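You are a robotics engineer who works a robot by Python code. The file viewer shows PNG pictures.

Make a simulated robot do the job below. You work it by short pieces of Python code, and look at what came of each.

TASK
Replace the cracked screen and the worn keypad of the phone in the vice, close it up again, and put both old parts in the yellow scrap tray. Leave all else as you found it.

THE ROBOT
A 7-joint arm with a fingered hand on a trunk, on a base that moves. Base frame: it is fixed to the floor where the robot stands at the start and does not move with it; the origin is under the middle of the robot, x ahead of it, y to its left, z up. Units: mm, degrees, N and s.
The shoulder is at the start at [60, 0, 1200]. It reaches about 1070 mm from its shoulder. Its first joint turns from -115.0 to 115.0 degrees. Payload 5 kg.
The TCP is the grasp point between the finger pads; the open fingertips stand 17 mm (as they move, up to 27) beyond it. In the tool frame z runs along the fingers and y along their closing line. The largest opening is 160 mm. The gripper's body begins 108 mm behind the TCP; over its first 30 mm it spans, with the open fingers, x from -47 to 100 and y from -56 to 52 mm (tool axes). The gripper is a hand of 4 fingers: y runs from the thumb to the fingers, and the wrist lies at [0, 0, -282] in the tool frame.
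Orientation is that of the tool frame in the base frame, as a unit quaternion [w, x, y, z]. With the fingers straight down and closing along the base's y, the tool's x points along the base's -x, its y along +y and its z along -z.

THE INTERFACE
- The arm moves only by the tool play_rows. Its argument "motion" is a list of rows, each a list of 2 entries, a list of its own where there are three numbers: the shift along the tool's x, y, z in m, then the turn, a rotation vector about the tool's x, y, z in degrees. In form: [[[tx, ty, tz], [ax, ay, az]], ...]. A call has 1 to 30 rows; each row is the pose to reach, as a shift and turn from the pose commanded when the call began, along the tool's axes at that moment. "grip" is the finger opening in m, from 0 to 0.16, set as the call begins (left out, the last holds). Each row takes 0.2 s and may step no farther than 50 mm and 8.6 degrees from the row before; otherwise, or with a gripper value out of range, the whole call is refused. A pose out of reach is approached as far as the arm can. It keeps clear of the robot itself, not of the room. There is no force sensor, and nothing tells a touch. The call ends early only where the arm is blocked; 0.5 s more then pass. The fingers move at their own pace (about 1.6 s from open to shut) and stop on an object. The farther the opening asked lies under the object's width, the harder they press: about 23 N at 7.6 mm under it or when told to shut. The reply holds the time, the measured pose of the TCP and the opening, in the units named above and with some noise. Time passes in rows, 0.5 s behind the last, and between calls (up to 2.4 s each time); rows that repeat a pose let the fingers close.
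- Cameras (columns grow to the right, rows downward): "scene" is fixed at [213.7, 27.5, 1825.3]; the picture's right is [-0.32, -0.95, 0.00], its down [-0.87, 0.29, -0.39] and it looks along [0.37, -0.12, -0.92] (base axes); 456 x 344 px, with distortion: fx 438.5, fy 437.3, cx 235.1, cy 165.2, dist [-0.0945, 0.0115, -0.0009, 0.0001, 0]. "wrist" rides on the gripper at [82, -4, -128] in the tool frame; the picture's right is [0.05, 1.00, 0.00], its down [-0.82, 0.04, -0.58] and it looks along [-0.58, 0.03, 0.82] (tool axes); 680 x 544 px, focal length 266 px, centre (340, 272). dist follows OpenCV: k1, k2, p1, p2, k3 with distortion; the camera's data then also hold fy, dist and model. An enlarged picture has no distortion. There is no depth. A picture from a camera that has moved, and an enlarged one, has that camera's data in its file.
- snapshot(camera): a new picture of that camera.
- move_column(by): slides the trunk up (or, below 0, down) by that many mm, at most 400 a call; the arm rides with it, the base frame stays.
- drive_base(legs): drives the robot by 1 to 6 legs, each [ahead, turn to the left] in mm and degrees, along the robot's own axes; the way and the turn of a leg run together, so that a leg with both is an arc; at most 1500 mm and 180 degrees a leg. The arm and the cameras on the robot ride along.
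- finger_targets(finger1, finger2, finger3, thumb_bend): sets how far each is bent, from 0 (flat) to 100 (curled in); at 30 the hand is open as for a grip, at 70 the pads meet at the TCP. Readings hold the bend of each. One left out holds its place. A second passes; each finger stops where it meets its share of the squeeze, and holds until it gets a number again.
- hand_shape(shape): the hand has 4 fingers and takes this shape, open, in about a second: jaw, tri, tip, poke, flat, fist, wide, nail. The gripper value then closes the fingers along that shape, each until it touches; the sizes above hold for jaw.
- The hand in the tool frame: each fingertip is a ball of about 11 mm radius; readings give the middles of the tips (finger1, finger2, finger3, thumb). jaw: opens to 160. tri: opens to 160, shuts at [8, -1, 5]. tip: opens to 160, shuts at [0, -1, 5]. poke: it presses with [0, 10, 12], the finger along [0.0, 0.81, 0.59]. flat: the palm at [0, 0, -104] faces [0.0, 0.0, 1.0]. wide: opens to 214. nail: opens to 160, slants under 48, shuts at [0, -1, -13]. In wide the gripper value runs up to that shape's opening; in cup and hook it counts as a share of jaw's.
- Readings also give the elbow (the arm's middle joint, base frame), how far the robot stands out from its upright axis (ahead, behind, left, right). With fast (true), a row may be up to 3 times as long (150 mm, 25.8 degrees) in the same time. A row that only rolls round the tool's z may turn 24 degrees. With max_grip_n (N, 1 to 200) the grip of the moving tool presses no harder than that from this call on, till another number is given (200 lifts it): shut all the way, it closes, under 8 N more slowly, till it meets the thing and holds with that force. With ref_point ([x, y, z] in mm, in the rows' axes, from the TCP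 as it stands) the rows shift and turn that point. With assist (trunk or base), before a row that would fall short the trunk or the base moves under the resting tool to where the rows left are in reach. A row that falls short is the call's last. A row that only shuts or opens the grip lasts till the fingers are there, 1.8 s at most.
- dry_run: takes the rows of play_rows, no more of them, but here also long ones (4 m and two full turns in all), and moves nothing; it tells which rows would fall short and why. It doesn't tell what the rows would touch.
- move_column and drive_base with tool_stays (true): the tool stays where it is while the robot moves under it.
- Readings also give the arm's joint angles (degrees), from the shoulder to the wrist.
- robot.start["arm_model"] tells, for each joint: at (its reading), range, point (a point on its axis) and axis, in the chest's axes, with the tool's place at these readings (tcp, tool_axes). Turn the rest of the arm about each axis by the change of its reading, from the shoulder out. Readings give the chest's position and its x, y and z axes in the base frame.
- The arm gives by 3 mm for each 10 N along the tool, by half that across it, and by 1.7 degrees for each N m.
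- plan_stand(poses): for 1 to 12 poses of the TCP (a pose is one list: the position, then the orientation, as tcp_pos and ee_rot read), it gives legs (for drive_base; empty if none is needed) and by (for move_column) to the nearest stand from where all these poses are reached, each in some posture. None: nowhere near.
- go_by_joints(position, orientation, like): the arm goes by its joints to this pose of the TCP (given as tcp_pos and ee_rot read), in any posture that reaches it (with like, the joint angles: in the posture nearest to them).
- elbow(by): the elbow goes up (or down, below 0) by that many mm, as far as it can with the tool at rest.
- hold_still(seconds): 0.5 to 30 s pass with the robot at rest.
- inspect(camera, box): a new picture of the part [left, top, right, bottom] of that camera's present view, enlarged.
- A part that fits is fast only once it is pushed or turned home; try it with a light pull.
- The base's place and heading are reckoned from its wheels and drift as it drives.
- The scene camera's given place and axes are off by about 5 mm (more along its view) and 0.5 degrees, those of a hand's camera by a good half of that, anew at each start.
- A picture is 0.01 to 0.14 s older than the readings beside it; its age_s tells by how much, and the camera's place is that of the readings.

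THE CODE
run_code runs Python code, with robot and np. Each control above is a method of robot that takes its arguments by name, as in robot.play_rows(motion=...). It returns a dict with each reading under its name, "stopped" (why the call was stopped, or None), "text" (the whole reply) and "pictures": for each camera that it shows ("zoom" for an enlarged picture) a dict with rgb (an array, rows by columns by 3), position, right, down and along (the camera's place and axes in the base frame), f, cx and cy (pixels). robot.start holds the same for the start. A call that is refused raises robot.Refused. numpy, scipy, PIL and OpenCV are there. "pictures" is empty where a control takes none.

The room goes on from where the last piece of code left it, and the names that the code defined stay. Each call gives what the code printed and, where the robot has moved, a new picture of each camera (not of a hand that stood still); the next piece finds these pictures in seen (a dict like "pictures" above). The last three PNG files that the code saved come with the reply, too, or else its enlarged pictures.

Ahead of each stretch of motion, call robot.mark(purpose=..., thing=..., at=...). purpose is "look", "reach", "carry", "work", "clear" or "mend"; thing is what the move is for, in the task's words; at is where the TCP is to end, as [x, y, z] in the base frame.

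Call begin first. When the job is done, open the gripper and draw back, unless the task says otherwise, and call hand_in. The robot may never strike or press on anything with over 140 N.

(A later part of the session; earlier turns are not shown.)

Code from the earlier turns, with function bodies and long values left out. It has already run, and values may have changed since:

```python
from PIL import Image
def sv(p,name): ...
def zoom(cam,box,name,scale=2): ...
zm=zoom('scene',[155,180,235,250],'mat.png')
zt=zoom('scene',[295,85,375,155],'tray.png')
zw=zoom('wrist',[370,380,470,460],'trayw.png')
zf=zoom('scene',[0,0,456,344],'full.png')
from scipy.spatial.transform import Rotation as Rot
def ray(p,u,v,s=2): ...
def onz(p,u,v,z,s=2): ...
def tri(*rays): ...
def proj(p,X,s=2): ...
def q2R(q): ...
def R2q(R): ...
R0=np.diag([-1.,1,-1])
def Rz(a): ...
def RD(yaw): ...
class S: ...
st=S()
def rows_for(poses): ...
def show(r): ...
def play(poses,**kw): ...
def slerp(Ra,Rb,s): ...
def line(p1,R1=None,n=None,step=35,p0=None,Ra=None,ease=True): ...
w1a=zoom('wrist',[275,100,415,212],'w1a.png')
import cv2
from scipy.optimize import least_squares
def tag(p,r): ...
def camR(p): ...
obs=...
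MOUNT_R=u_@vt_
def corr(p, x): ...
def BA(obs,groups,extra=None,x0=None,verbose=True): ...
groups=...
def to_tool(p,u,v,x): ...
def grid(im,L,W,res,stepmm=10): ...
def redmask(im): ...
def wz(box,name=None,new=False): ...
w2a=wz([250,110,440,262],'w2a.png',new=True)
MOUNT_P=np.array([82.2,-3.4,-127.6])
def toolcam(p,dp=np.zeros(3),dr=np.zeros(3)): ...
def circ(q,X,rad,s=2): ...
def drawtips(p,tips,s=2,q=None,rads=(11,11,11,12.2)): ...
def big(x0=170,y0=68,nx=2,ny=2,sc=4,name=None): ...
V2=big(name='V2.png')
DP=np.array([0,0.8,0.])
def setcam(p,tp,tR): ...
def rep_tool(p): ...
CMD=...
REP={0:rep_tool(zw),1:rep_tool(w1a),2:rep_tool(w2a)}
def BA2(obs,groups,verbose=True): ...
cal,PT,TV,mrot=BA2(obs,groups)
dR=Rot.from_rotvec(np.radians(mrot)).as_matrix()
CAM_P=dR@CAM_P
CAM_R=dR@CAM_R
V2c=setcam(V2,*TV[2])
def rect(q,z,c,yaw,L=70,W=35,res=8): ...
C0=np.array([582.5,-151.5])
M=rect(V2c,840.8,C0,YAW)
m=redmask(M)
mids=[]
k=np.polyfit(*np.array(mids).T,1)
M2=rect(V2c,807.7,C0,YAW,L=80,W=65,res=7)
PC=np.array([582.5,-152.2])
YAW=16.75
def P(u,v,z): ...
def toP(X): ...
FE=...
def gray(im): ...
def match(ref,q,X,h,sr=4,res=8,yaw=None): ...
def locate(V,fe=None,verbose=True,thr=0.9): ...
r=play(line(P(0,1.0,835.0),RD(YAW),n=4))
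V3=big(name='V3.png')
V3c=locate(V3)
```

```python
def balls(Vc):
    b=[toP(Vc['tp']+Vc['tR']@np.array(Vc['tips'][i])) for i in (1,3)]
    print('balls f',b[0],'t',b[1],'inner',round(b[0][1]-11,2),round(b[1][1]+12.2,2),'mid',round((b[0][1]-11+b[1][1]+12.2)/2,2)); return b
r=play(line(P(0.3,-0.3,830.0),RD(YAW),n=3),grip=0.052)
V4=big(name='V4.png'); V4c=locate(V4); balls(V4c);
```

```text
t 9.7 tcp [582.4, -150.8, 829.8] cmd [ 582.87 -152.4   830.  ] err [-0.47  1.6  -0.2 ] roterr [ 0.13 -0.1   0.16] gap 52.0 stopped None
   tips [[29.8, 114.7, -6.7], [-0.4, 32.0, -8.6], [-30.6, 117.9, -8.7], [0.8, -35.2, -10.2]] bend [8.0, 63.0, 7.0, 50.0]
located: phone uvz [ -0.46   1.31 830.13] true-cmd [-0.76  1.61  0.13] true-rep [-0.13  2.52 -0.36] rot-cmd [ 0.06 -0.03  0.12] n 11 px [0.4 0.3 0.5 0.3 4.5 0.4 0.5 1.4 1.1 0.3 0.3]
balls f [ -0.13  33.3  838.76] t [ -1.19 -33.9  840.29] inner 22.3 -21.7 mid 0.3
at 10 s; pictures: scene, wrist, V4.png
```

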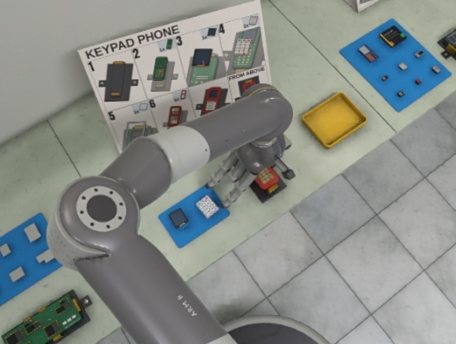

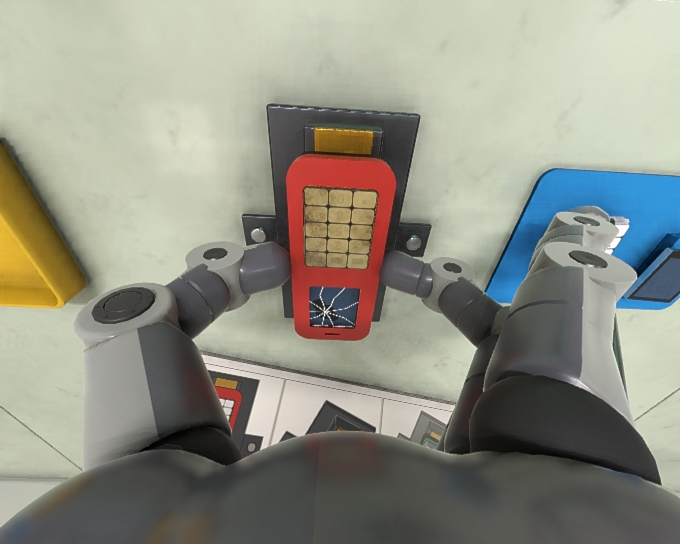

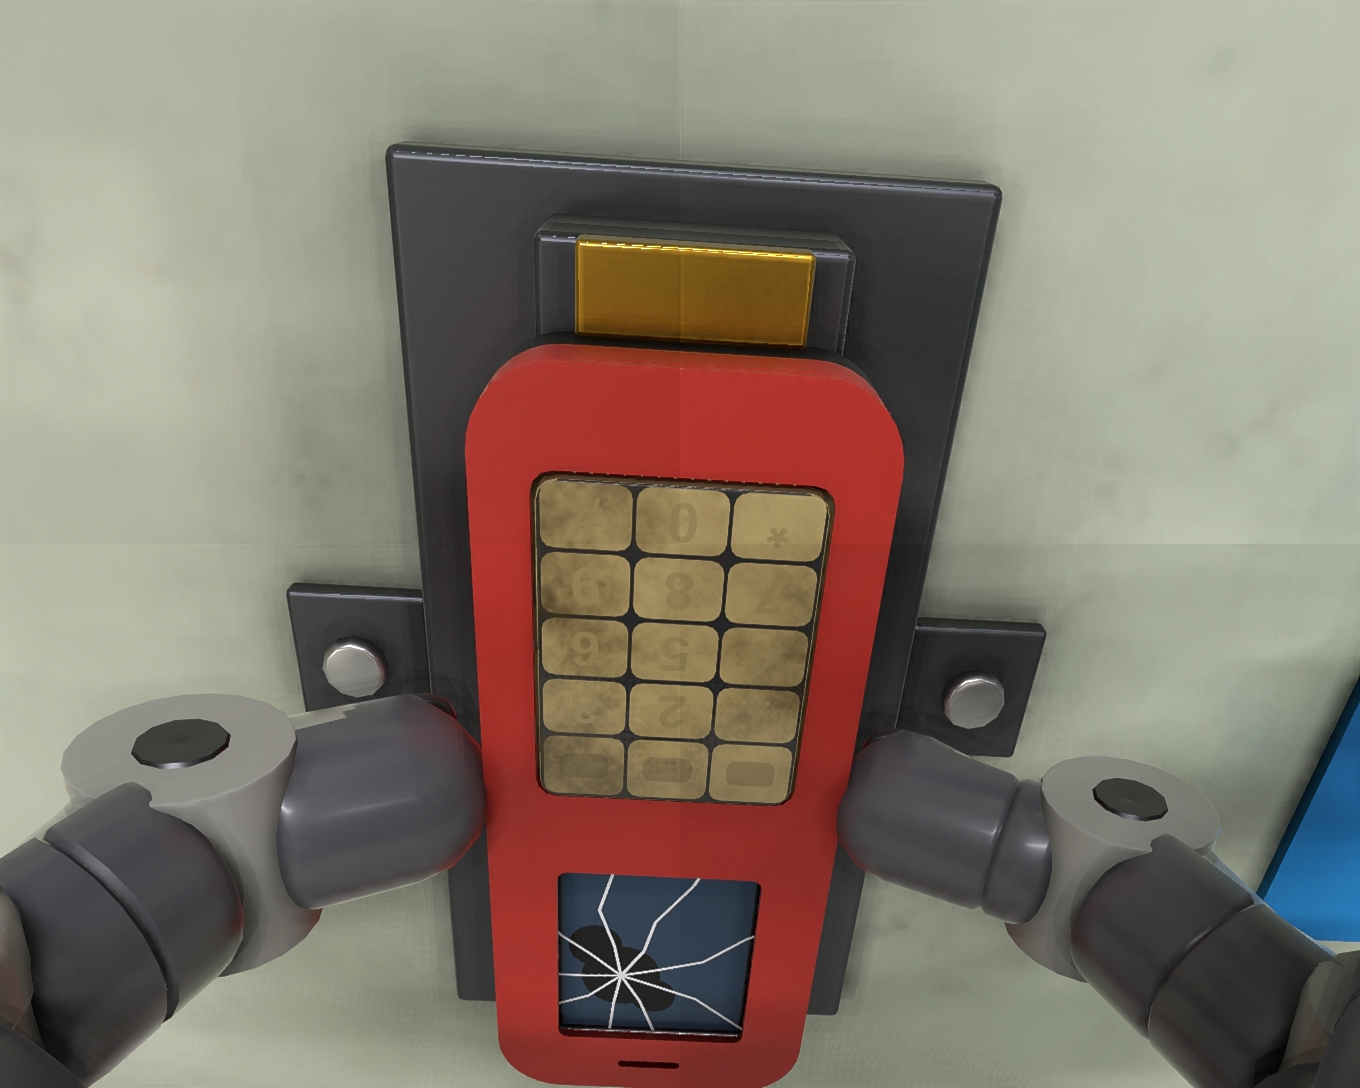

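```python
robot.mark(purpose='work',thing='front cover of the phone',at=[582.9,-152.4,842])
r=play([(st.p,st.R)],grip=0.038,max_grip_n=16)
V5=big(name='V5.png'); V5c=locate(V5); balls(V5c);
```

```text
t 11.1 tcp [581.8, -154.1, 832.4] cmd [ 582.87 -152.4   830.  ] err [-1.07 -1.7   2.4 ] roterr [ 0.02 -0.11  0.16] gap 39.8 stopped None
   tips [[29.8, 106.2, 0.4], [-0.3, 30.4, -11.0], [-30.1, 98.5, 3.1], [0.8, -34.1, -14.2]] bend [16.0, 64.0, 23.0, 50.0]
located: phone uvz [ -0.75   1.02 829.2 ] true-cmd [-1.05  1.32 -0.8 ] true-rep [ 0.53  2.95 -3.37] rot-cmd [0.15 0.01 0.15] n 11 px [0.5 0.2 0.5 0.3 3.6 0.5 0.5 1.3 1.3 0.3 0.2]
balls f [ -0.53  31.4  840.28] t [ -1.46 -33.11 843.31] inner 20.4 -20.91 mid -0.26
at 11 s; pictures: scene, wrist, V5.png
```

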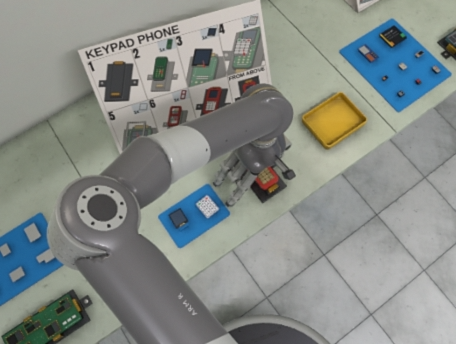

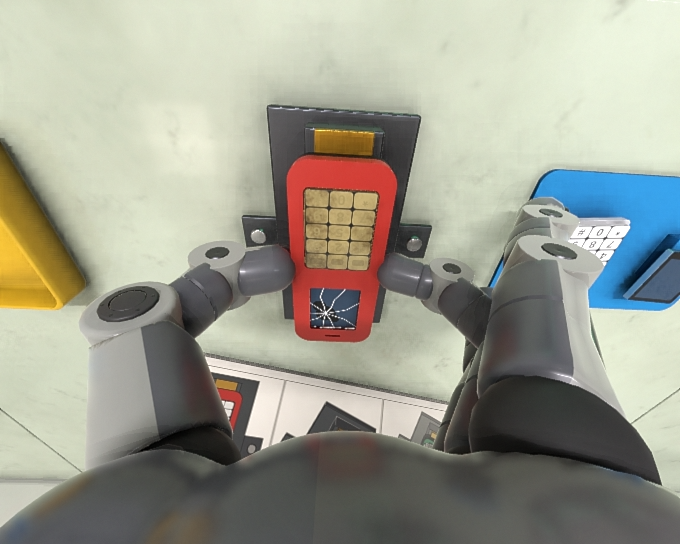

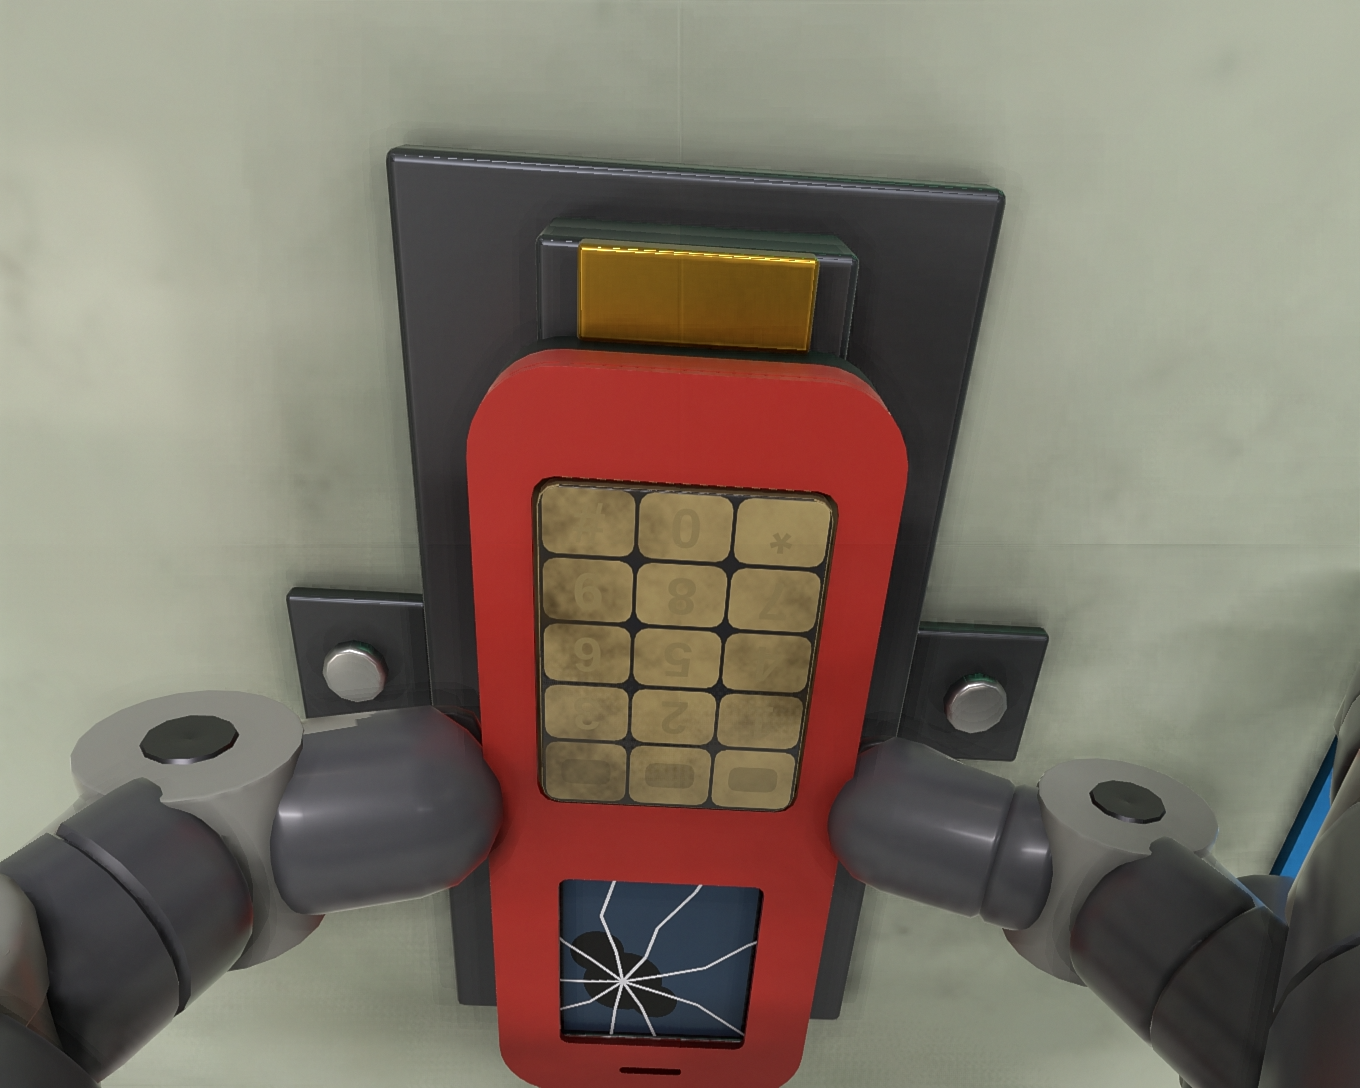

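```python
r=play(line(st.p+[0,0,12],n=6,ease=False))
V6=big(name='V6.png'); V6c=locate(V6); balls(V6c);
```

```text
t 13.5 tcp [582.7, -152.2, 841.0] cmd [ 582.87 -152.4   842.  ] err [-0.17  0.2  -1.  ] roterr [ 0.02 -0.11  0.16] gap 39.8 stopped None
   tips [[29.8, 96.8, 4.0], [0.8, 31.4, -11.3], [-30.2, 94.5, 4.3], [0.4, -35.1, -13.0]] bend [25.0, 64.0, 27.0, 50.0]
located: phone uvz [ -0.19   0.63 842.4 ] true-cmd [-0.49  0.93  0.4 ] true-rep [-1.19  0.53 -0.31] rot-cmd [ 0.06 -0.02  0.13] n 12 px [0.4 0.1 0.  0.4 0.1 0.2 0.2 0.2 0.9 0.8 0.1 0.2]
balls f [ -1.07  32.01 853.73] t [ -0.52 -34.49 855.37] inner 21.01 -22.29 mid -0.64
at 14 s; pictures: scene, wrist, V6.png
```

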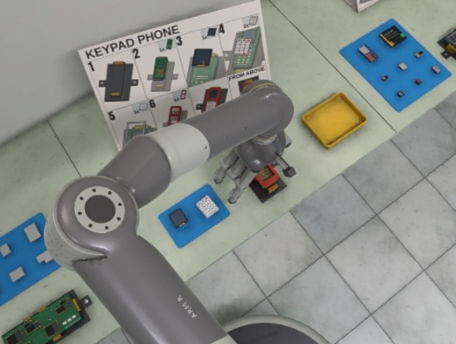

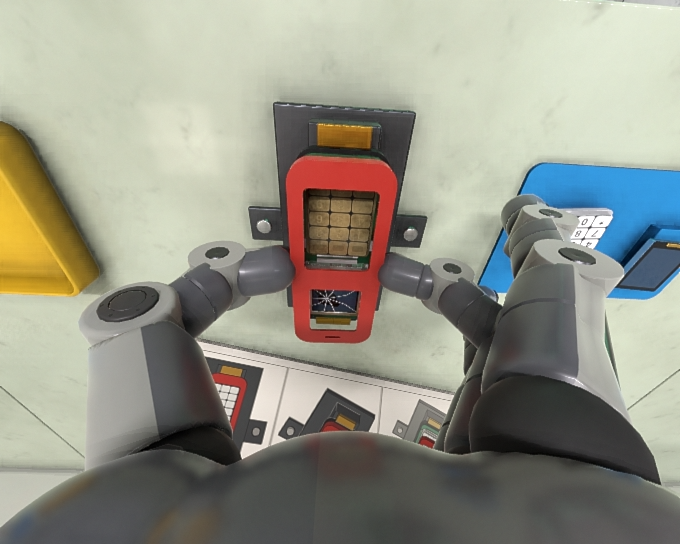

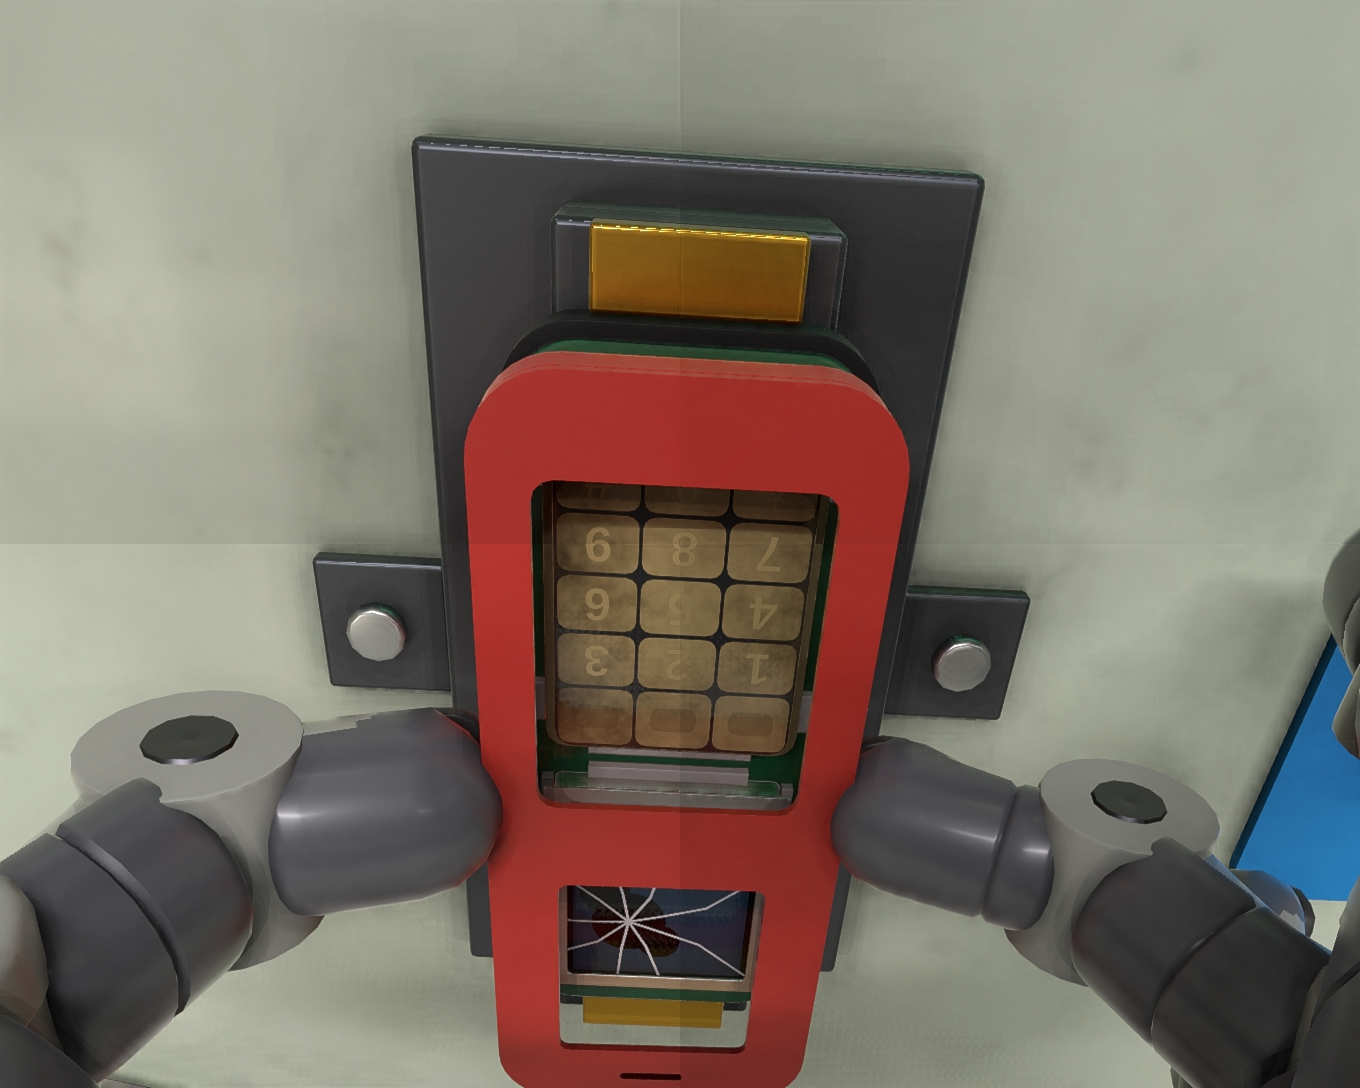

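```python
robot.mark(purpose='carry',thing='front cover of the phone',at=[600,-270,803])
r=robot.finger_targets(finger1=0,finger3=0); st.last=r; show(r); print(r['shape'])
V7=big(name='V7.png'); V7c=locate(V7); balls(V7c);
```

```text
t 14.5 tcp [582.8, -152.2, 841.3] cmd [ 582.87 -152.4   842.  ] err [-0.07  0.2  -0.7 ] roterr [ 0.02 -0.11  0.16] gap 138.0 stopped None
   tips [[30.0, 114.2, -7.1], [0.8, 31.4, -11.3], [-30.3, 118.1, -10.0], [0.4, -35.1, -13.0]] bend [8.0, 64.0, 8.0, 50.0]
fingers
located: phone uvz [  0.22   1.07 842.12] true-cmd [-0.08  1.37  0.12] true-rep [-0.86  1.   -0.84] rot-cmd [ 0.04 -0.05  0.14] n 11 px [0.4 0.2 0.3 0.2 0.2 0.2 0.1 0.8 0.8 0.2 0.2]
balls f [ -0.67  32.46 853.44] t [ -0.11 -34.04 855.1 ] inner 21.46 -21.84 mid -0.19
at 15 s; pictures: scene, wrist, V7.png
```

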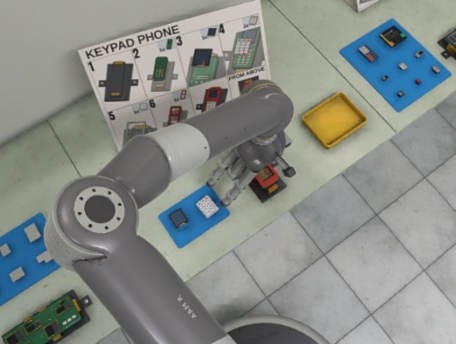

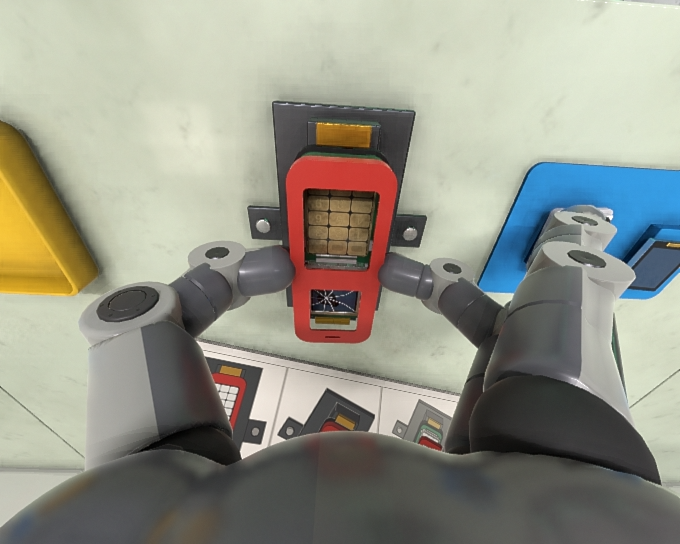

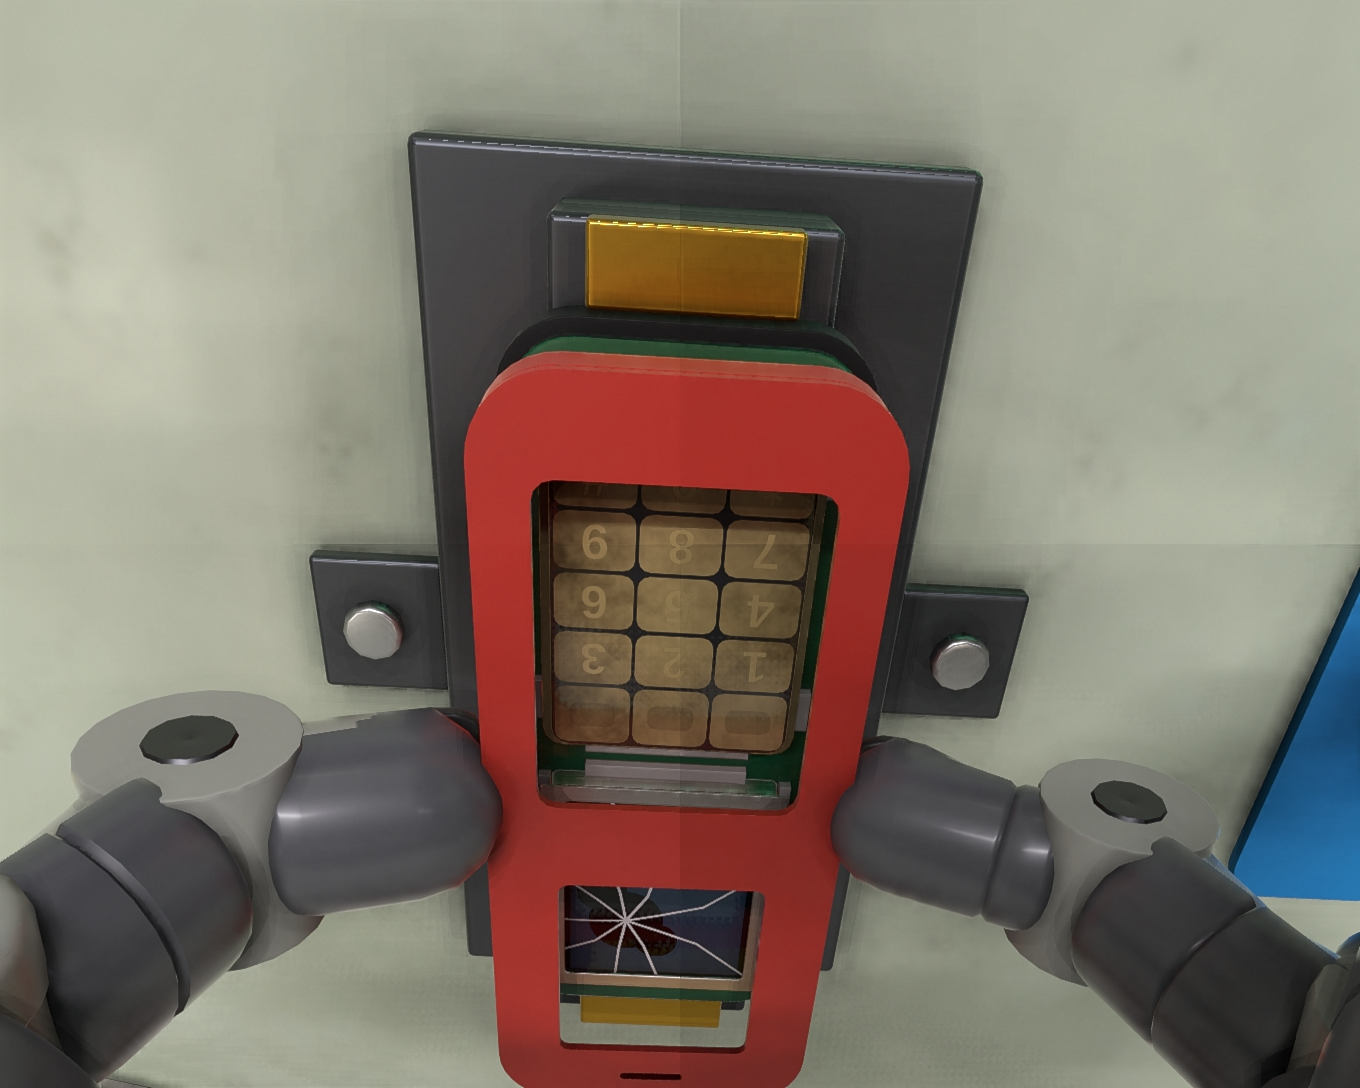

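```python
print('board foot',toP(onz(V2c,190,1005,800,1)),toP(onz(V2c,555,1086,800,1)))
sc=corr(zf,cal); print(toP(onz(sc,254,319,800)),toP(onz(sc,548,228,800)))
sm=corr(zm,cal)
for n,(u,v) in dict(a=(88,358),b=(585,28),c=(808,338),d=(303,683)).items(): print('mat',n,toP(onz(sm,u,v,802.5)))
stt=corr(zt,cal)
for n,(u,v) in dict(a=(128,316),b=(513,65),c=(777,340),d=(381,615)).items(): print('tray',n,toP(onz(stt,u,v,825)))
for k in ('green','redk','star','hash','nb','na','nd','ntab'): print(k,toP(PT[k]))
def RP(dyaw=0,roll=0,pitch=0): return Rz(YAW+dyaw)@Rot.from_euler('xy',[roll,pitch],degrees=True).as_matrix()@R0
def arc(p1,R1=None,zc=None,n=None,up=None,down=None,step=32):
    # smooth lift-over-descend path (cubic Bezier), eased
    p0=st.p.copy(); p1=np.array(p1,float); R1=st.R if R1 is None else R1
    a=p0+[0,0,up]; b=p1+[0,0,down]
    s=np.linspace(0,1,400)[:,None]; B=(1-s)**3*p0+3*(1-s)**2*s*a+3*(1-s)*s**2*b+s**3*p1
    Ls=np.r_[0,np.cumsum(np.linalg.norm(np.diff(B,axis=0),axis=1))]
    ang=np.degrees(Rot.from_matrix(st.R.T@R1).magnitude())
    if n is None: n=int(np.ceil(1.5*max(Ls[-1]/step,ang/6)))
    out=[]
    for i in range(1,n+1):
        t=i/n; t=t*t*(3-2*t); k=np.interp(t*Ls[-1],Ls,s[:,0])
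        out.append(((1-k)**3*p0+3*(1-k)**2*k*a+3*(1-k)*k**2*b+k**3*p1,slerp(st.R,R1,3*k*k-2*k**3)))
    return out
poses=arc(P(115,122,812),RP(0,2.5),up=35,down=70)
for p,R in poses: print(toP(p))
print(robot.dry_run(motion=rows_for(poses+[(P(115,122,800),RP(0,2.5))]))['text'])
```

```text
board foot [ 125.62 -116.63  800.  ] [151.7  -22.36 800.  ]
[233.33 258.71 800.  ] [ 116.28 -146.2   800.  ]
mat a [ 48.69 265.14 802.5 ]
mat b [ 49.69 116.73 802.5 ]
mat c [-49.89 117.44 802.5 ]
mat d [-49.85 265.16 802.5 ]
tray a [  53.25 -183.    825.  ]
tray b [  53.28 -317.95  825.  ]
tray c [ -52.45 -319.22  825.  ]
tray d [ -53.48 -181.21  825.  ]
green [ 11.58 165.93 817.09]
redk [ 13.08 144.23 817.1 ]
star [-20.65 163.57 817.09]
hash [-19.96 141.78 817.11]
nb [ 30.71 209.01 814.53]
na [ 32.56 242.23 814.5 ]
nd [ -7.16 244.21 814.52]
ntab [ -6.24 227.96 814.25]
[  1.28   0.74 847.43]
[  9.26   9.26 857.13]
[ 24.05  25.02 863.9 ]
[ 42.78  45.   866.84]
[ 63.28  66.85 865.59]
[ 83.36  88.26 859.57]
[100.45 106.48 848.12]
[111.28 118.03 832.11]
[114.74 121.72 817.66]
[115. 122. 812.]
every row is in reach
fingertips at the last pose, as now bent (base frame): [[596.0, 99.0, 812.0], [648.0, 28.0, 813.0], [652.0, 119.0, 815.0], [668.0, -37.0, 812.0]]
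at 15 s; pictures: scene, wrist
```

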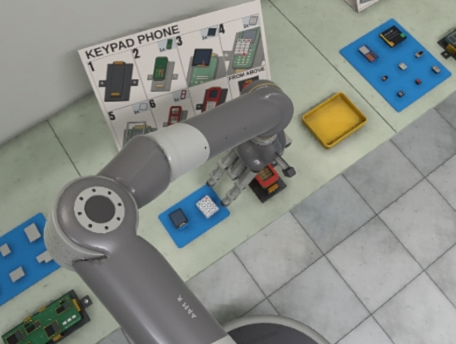

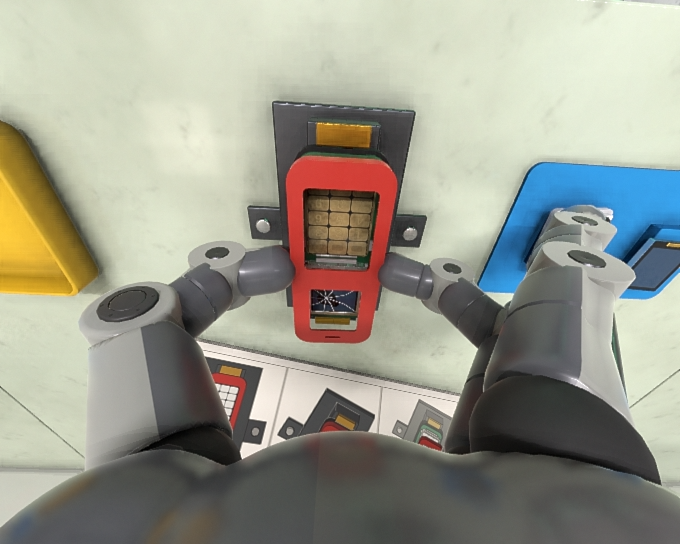

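```python
robot.mark(purpose='carry',thing='front cover of the phone',at=[float(x) for x in P(115,122,801)])
r=play(poses)
V8=big(name='V8.png')
print(toP(rep_tool(V8)[0]))
s8=zoom('scene',[170,130,260,205],'s8.png')
```

```text
t 16.9 tcp [655.9, -1.7, 812.5] cmd [657.46  -2.23 812.  ] err [-1.56  0.53  0.5 ] roterr [ 0.05 -0.01 -0.07] gap 135.8 stopped None
   tips [[30.0, 112.8, -5.7], [0.8, 31.4, -11.3], [-30.4, 120.9, -13.1], [0.4, -35.1, -13.0]] bend [10.0, 64.0, 5.0, 50.0]
[114.67 122.09 811.3 ]
at 17 s; pictures: scene, wrist, V8.png, s8.png
```

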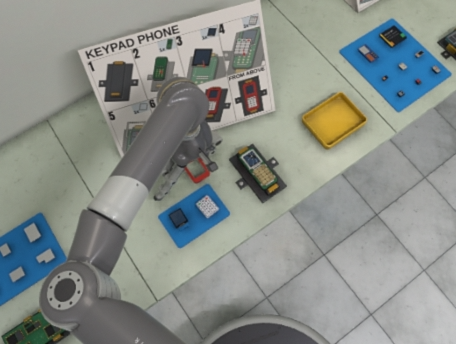

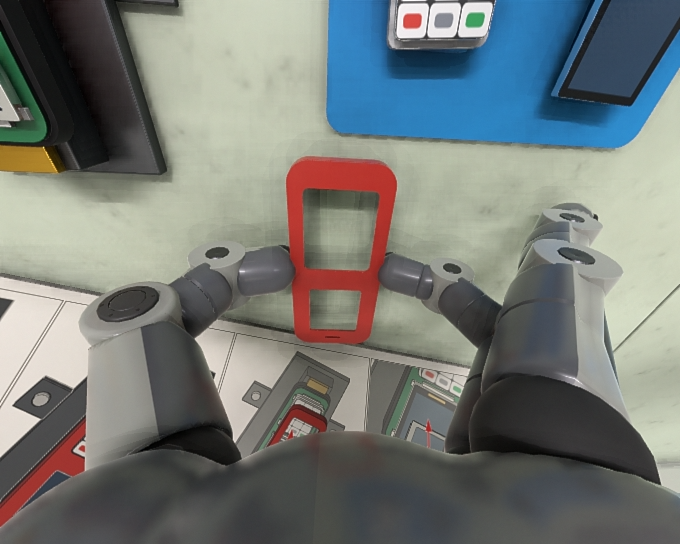

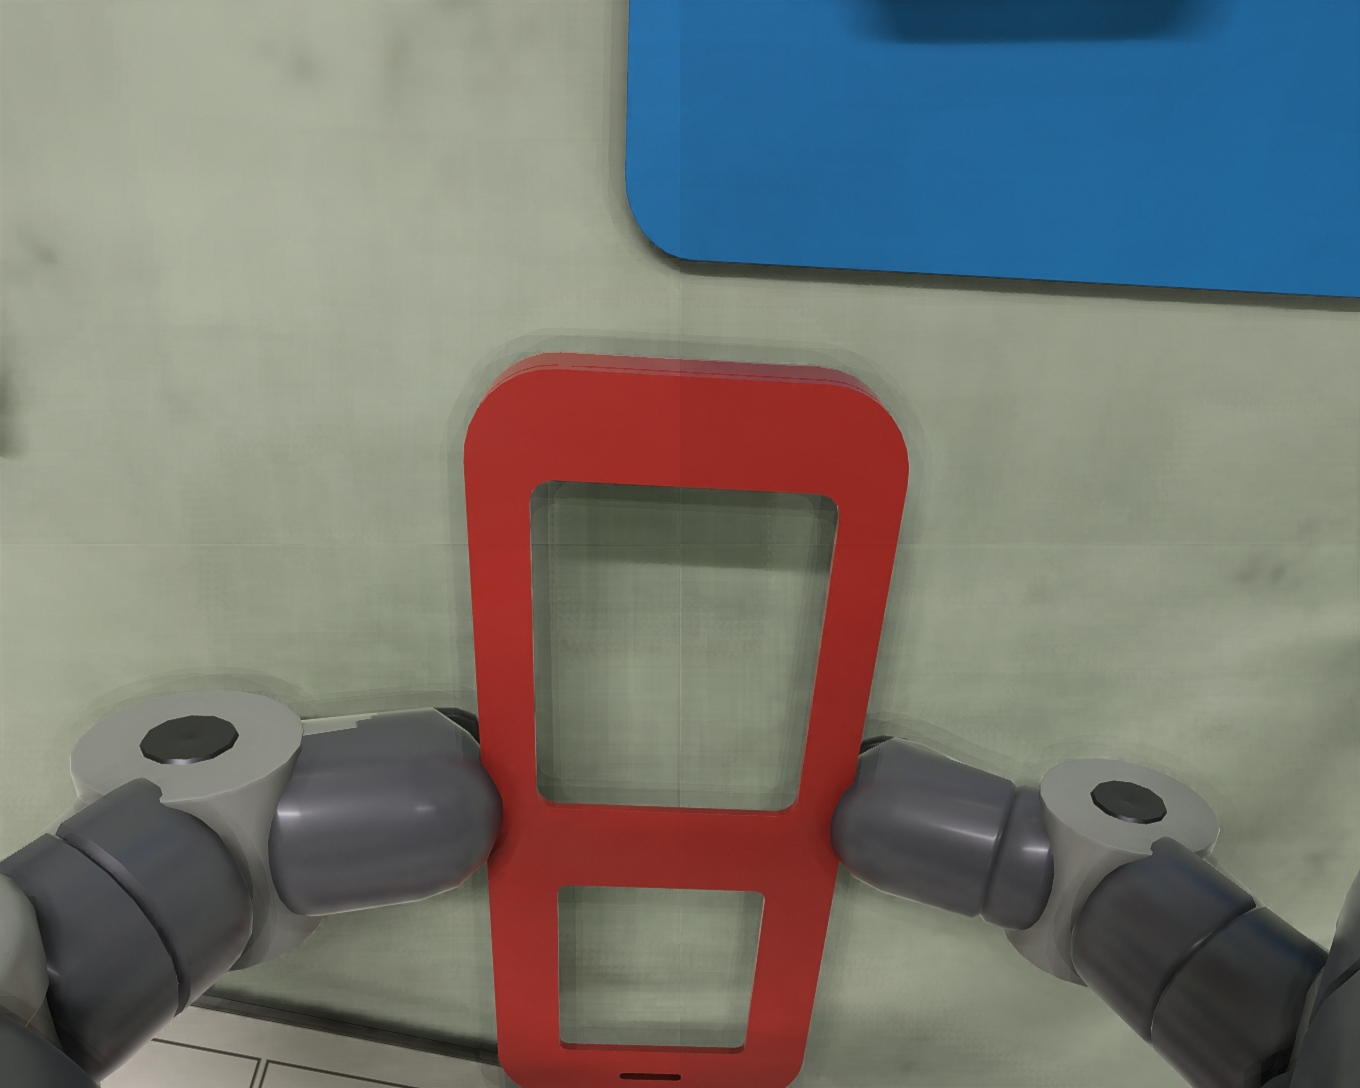

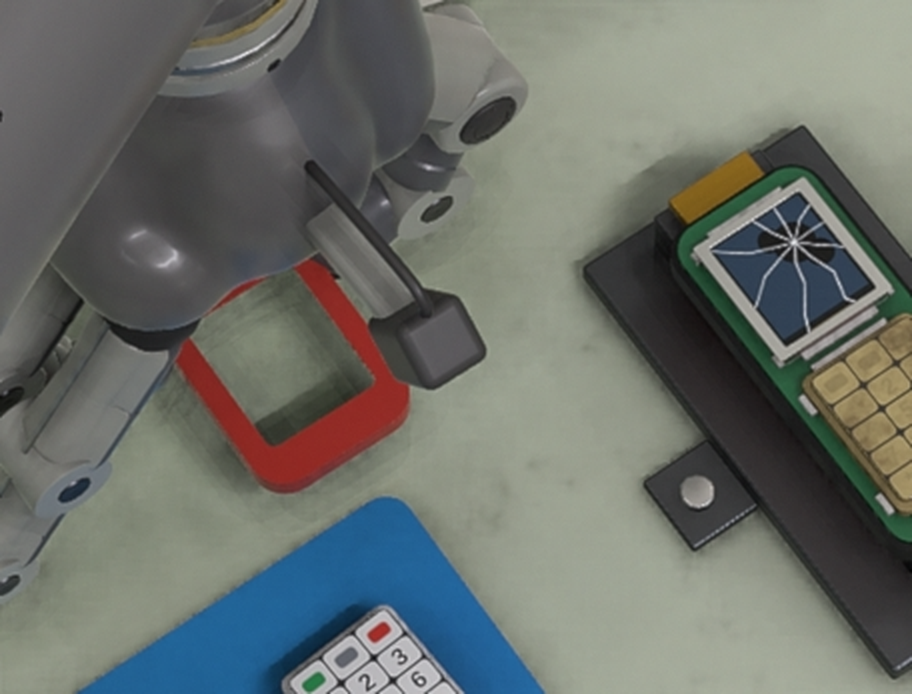

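```python
zp2=zoom('scene',[220,135,296,205],'phone2.png'); zp2['kind']='s'
w8p=wz([0,60,130,164],'w8p.png',new=True)
w8m=wz([370,0,680,140],'w8m.png')
```

```text
at 17 s; pictures: phone2.png, w8p.png, w8m.png
```

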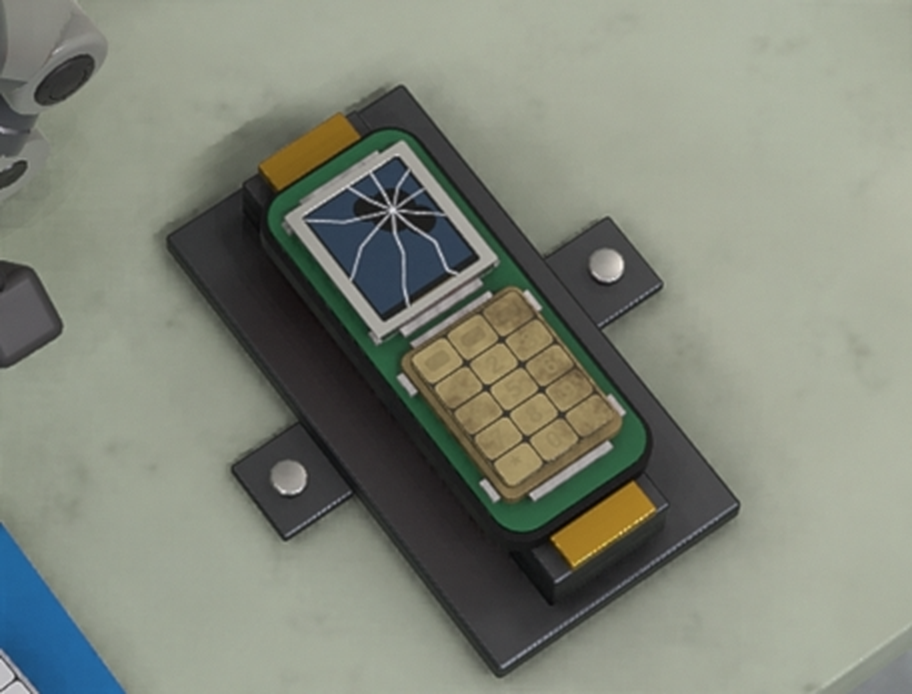

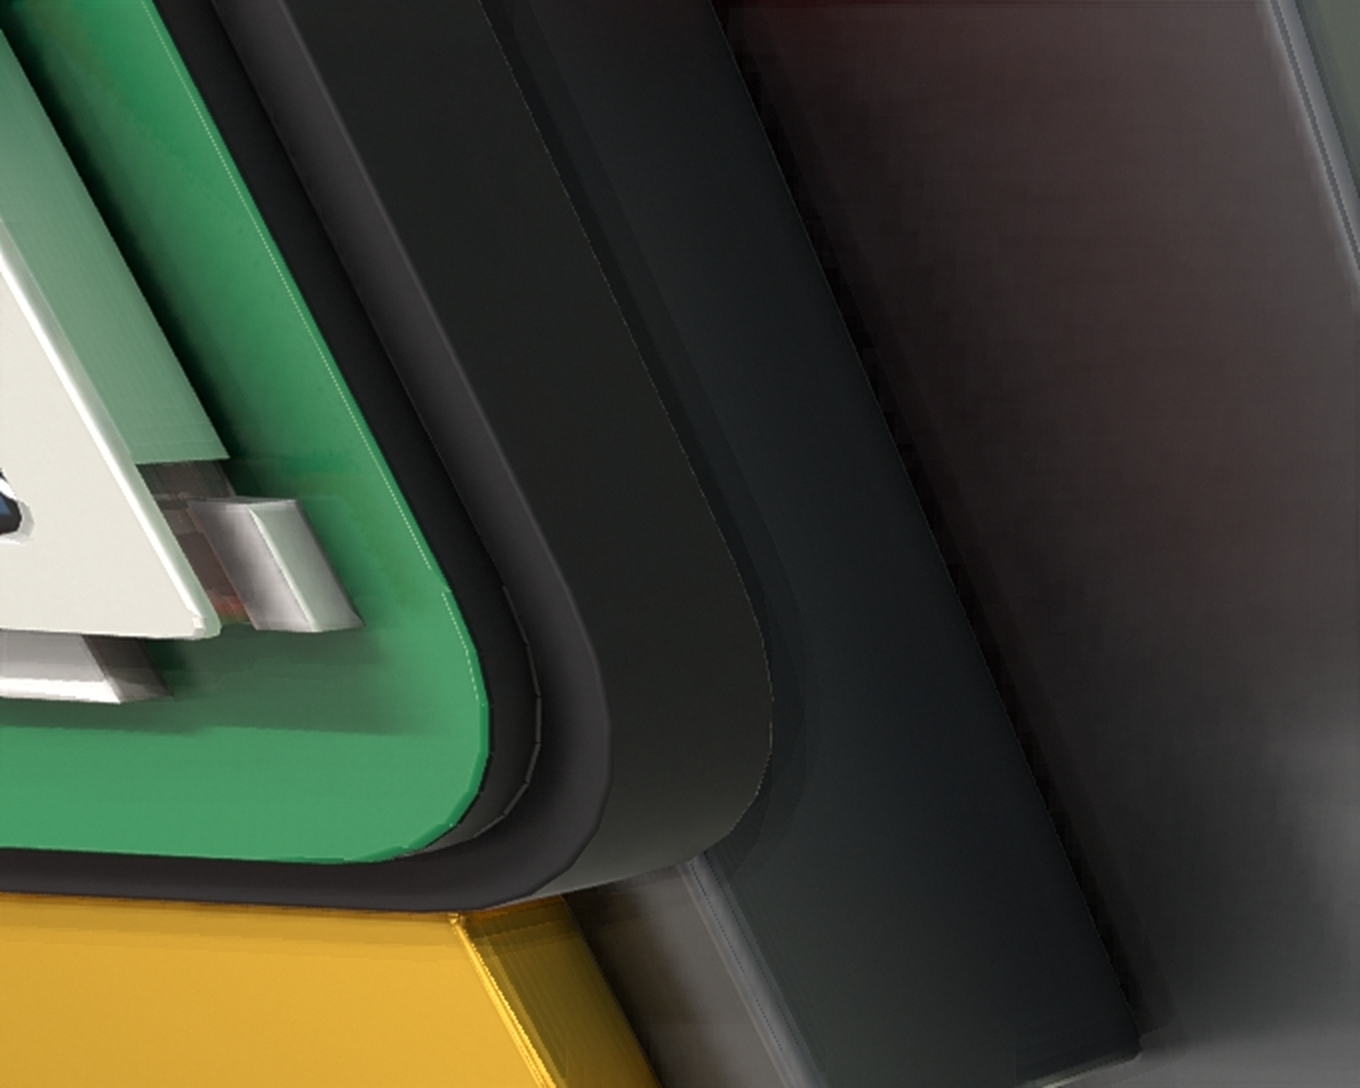

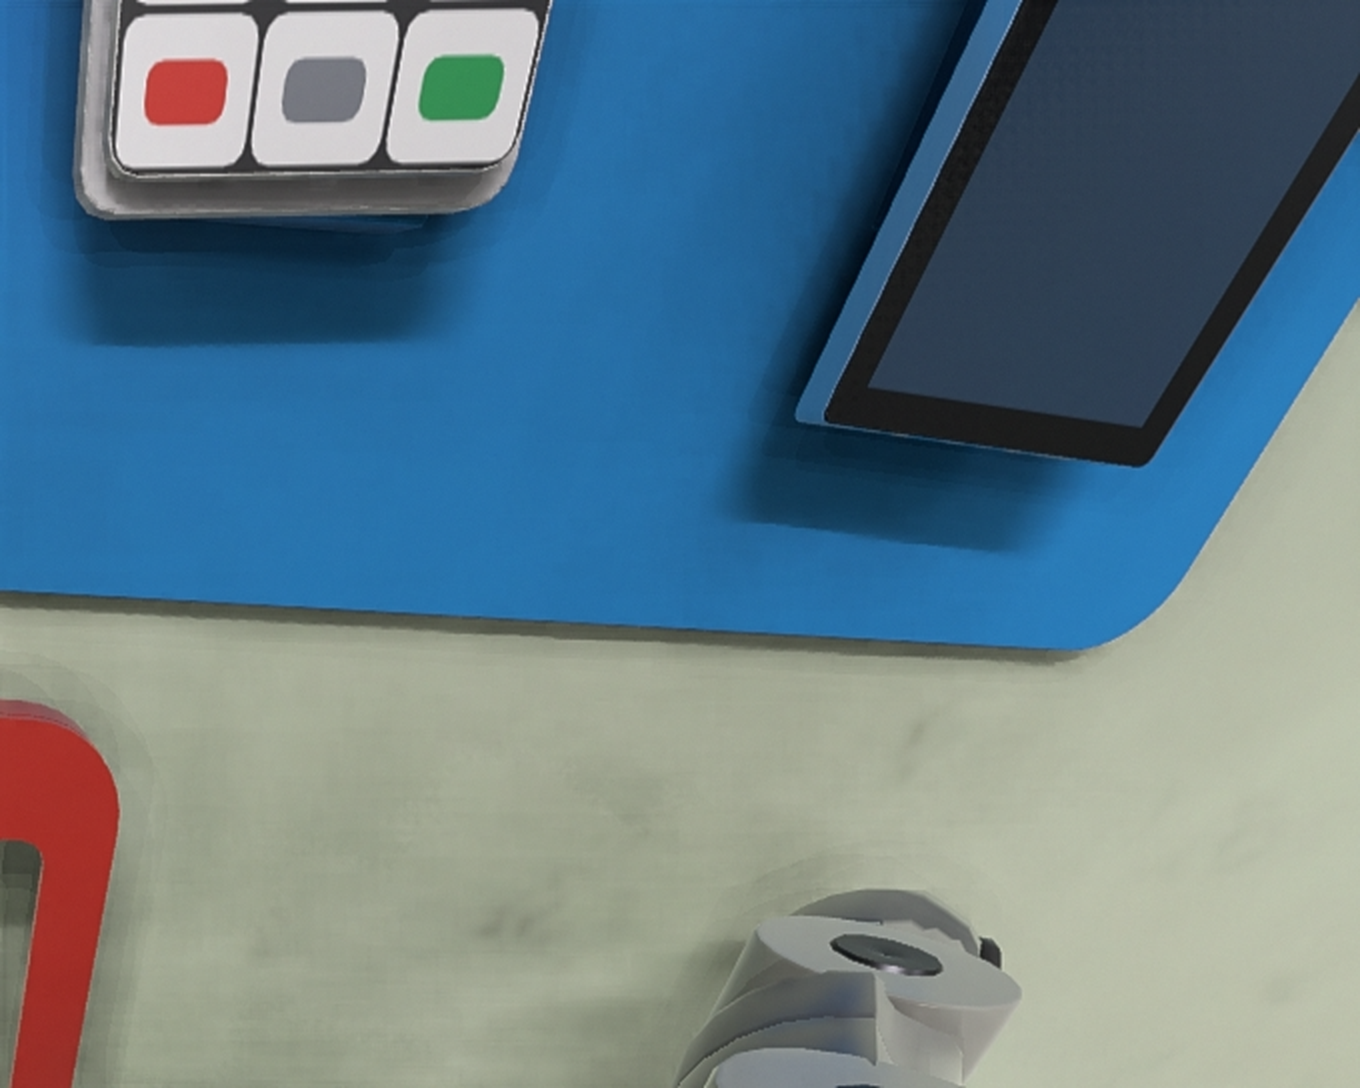

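```python
w8q=wz([0,0,220,176],'w8q.png')
def pnp(V,pts,verbose=True):
    # pts: list of (pic,u,v,X) at display scale 2
    rp,rR=rep_tool(V); R_pr=slerp(rR,st.R,0.5)
    def res(x):
        tR=Rot.from_rotvec(np.radians(x[3:])).as_matrix()@R_pr
        return np.r_[np.concatenate([(proj(setcam(p,rp+x[:3],tR),X)-[u,v])/p['f']*1000/1.5 for p,u,v,X in pts]),x[:3]/1.5,x[3:]/0.15]
    s=least_squares(res,np.zeros(6)); tp=rp+s.x[:3]; tR=Rot.from_rotvec(np.radians(s.x[3:])).as_matrix()@R_pr
    if verbose: print('pnp',toP(tp),'true-cmd',Rz(-YAW)@(tp-st.p),'rot',s.x[3:],'res',s.fun[:-6])
    return tp,tR
T8=pnp(V8,[(w8m,186,92,PT['redk']),(w8m,461,87,PT['green']),(w8m,823,421,PT['nb']),(w8m,1149,468,PT['na'])])
```

```text
pnp [113.46 125.12 811.5 ] true-cmd [-1.54  3.12 -0.5 ] rot [-0.14 -0.06  0.24] res [-1.5  -1.34 -0.12  2.67  4.4  -1.28 -2.45 -0.31]
at 17 s; pictures: w8q.png
```

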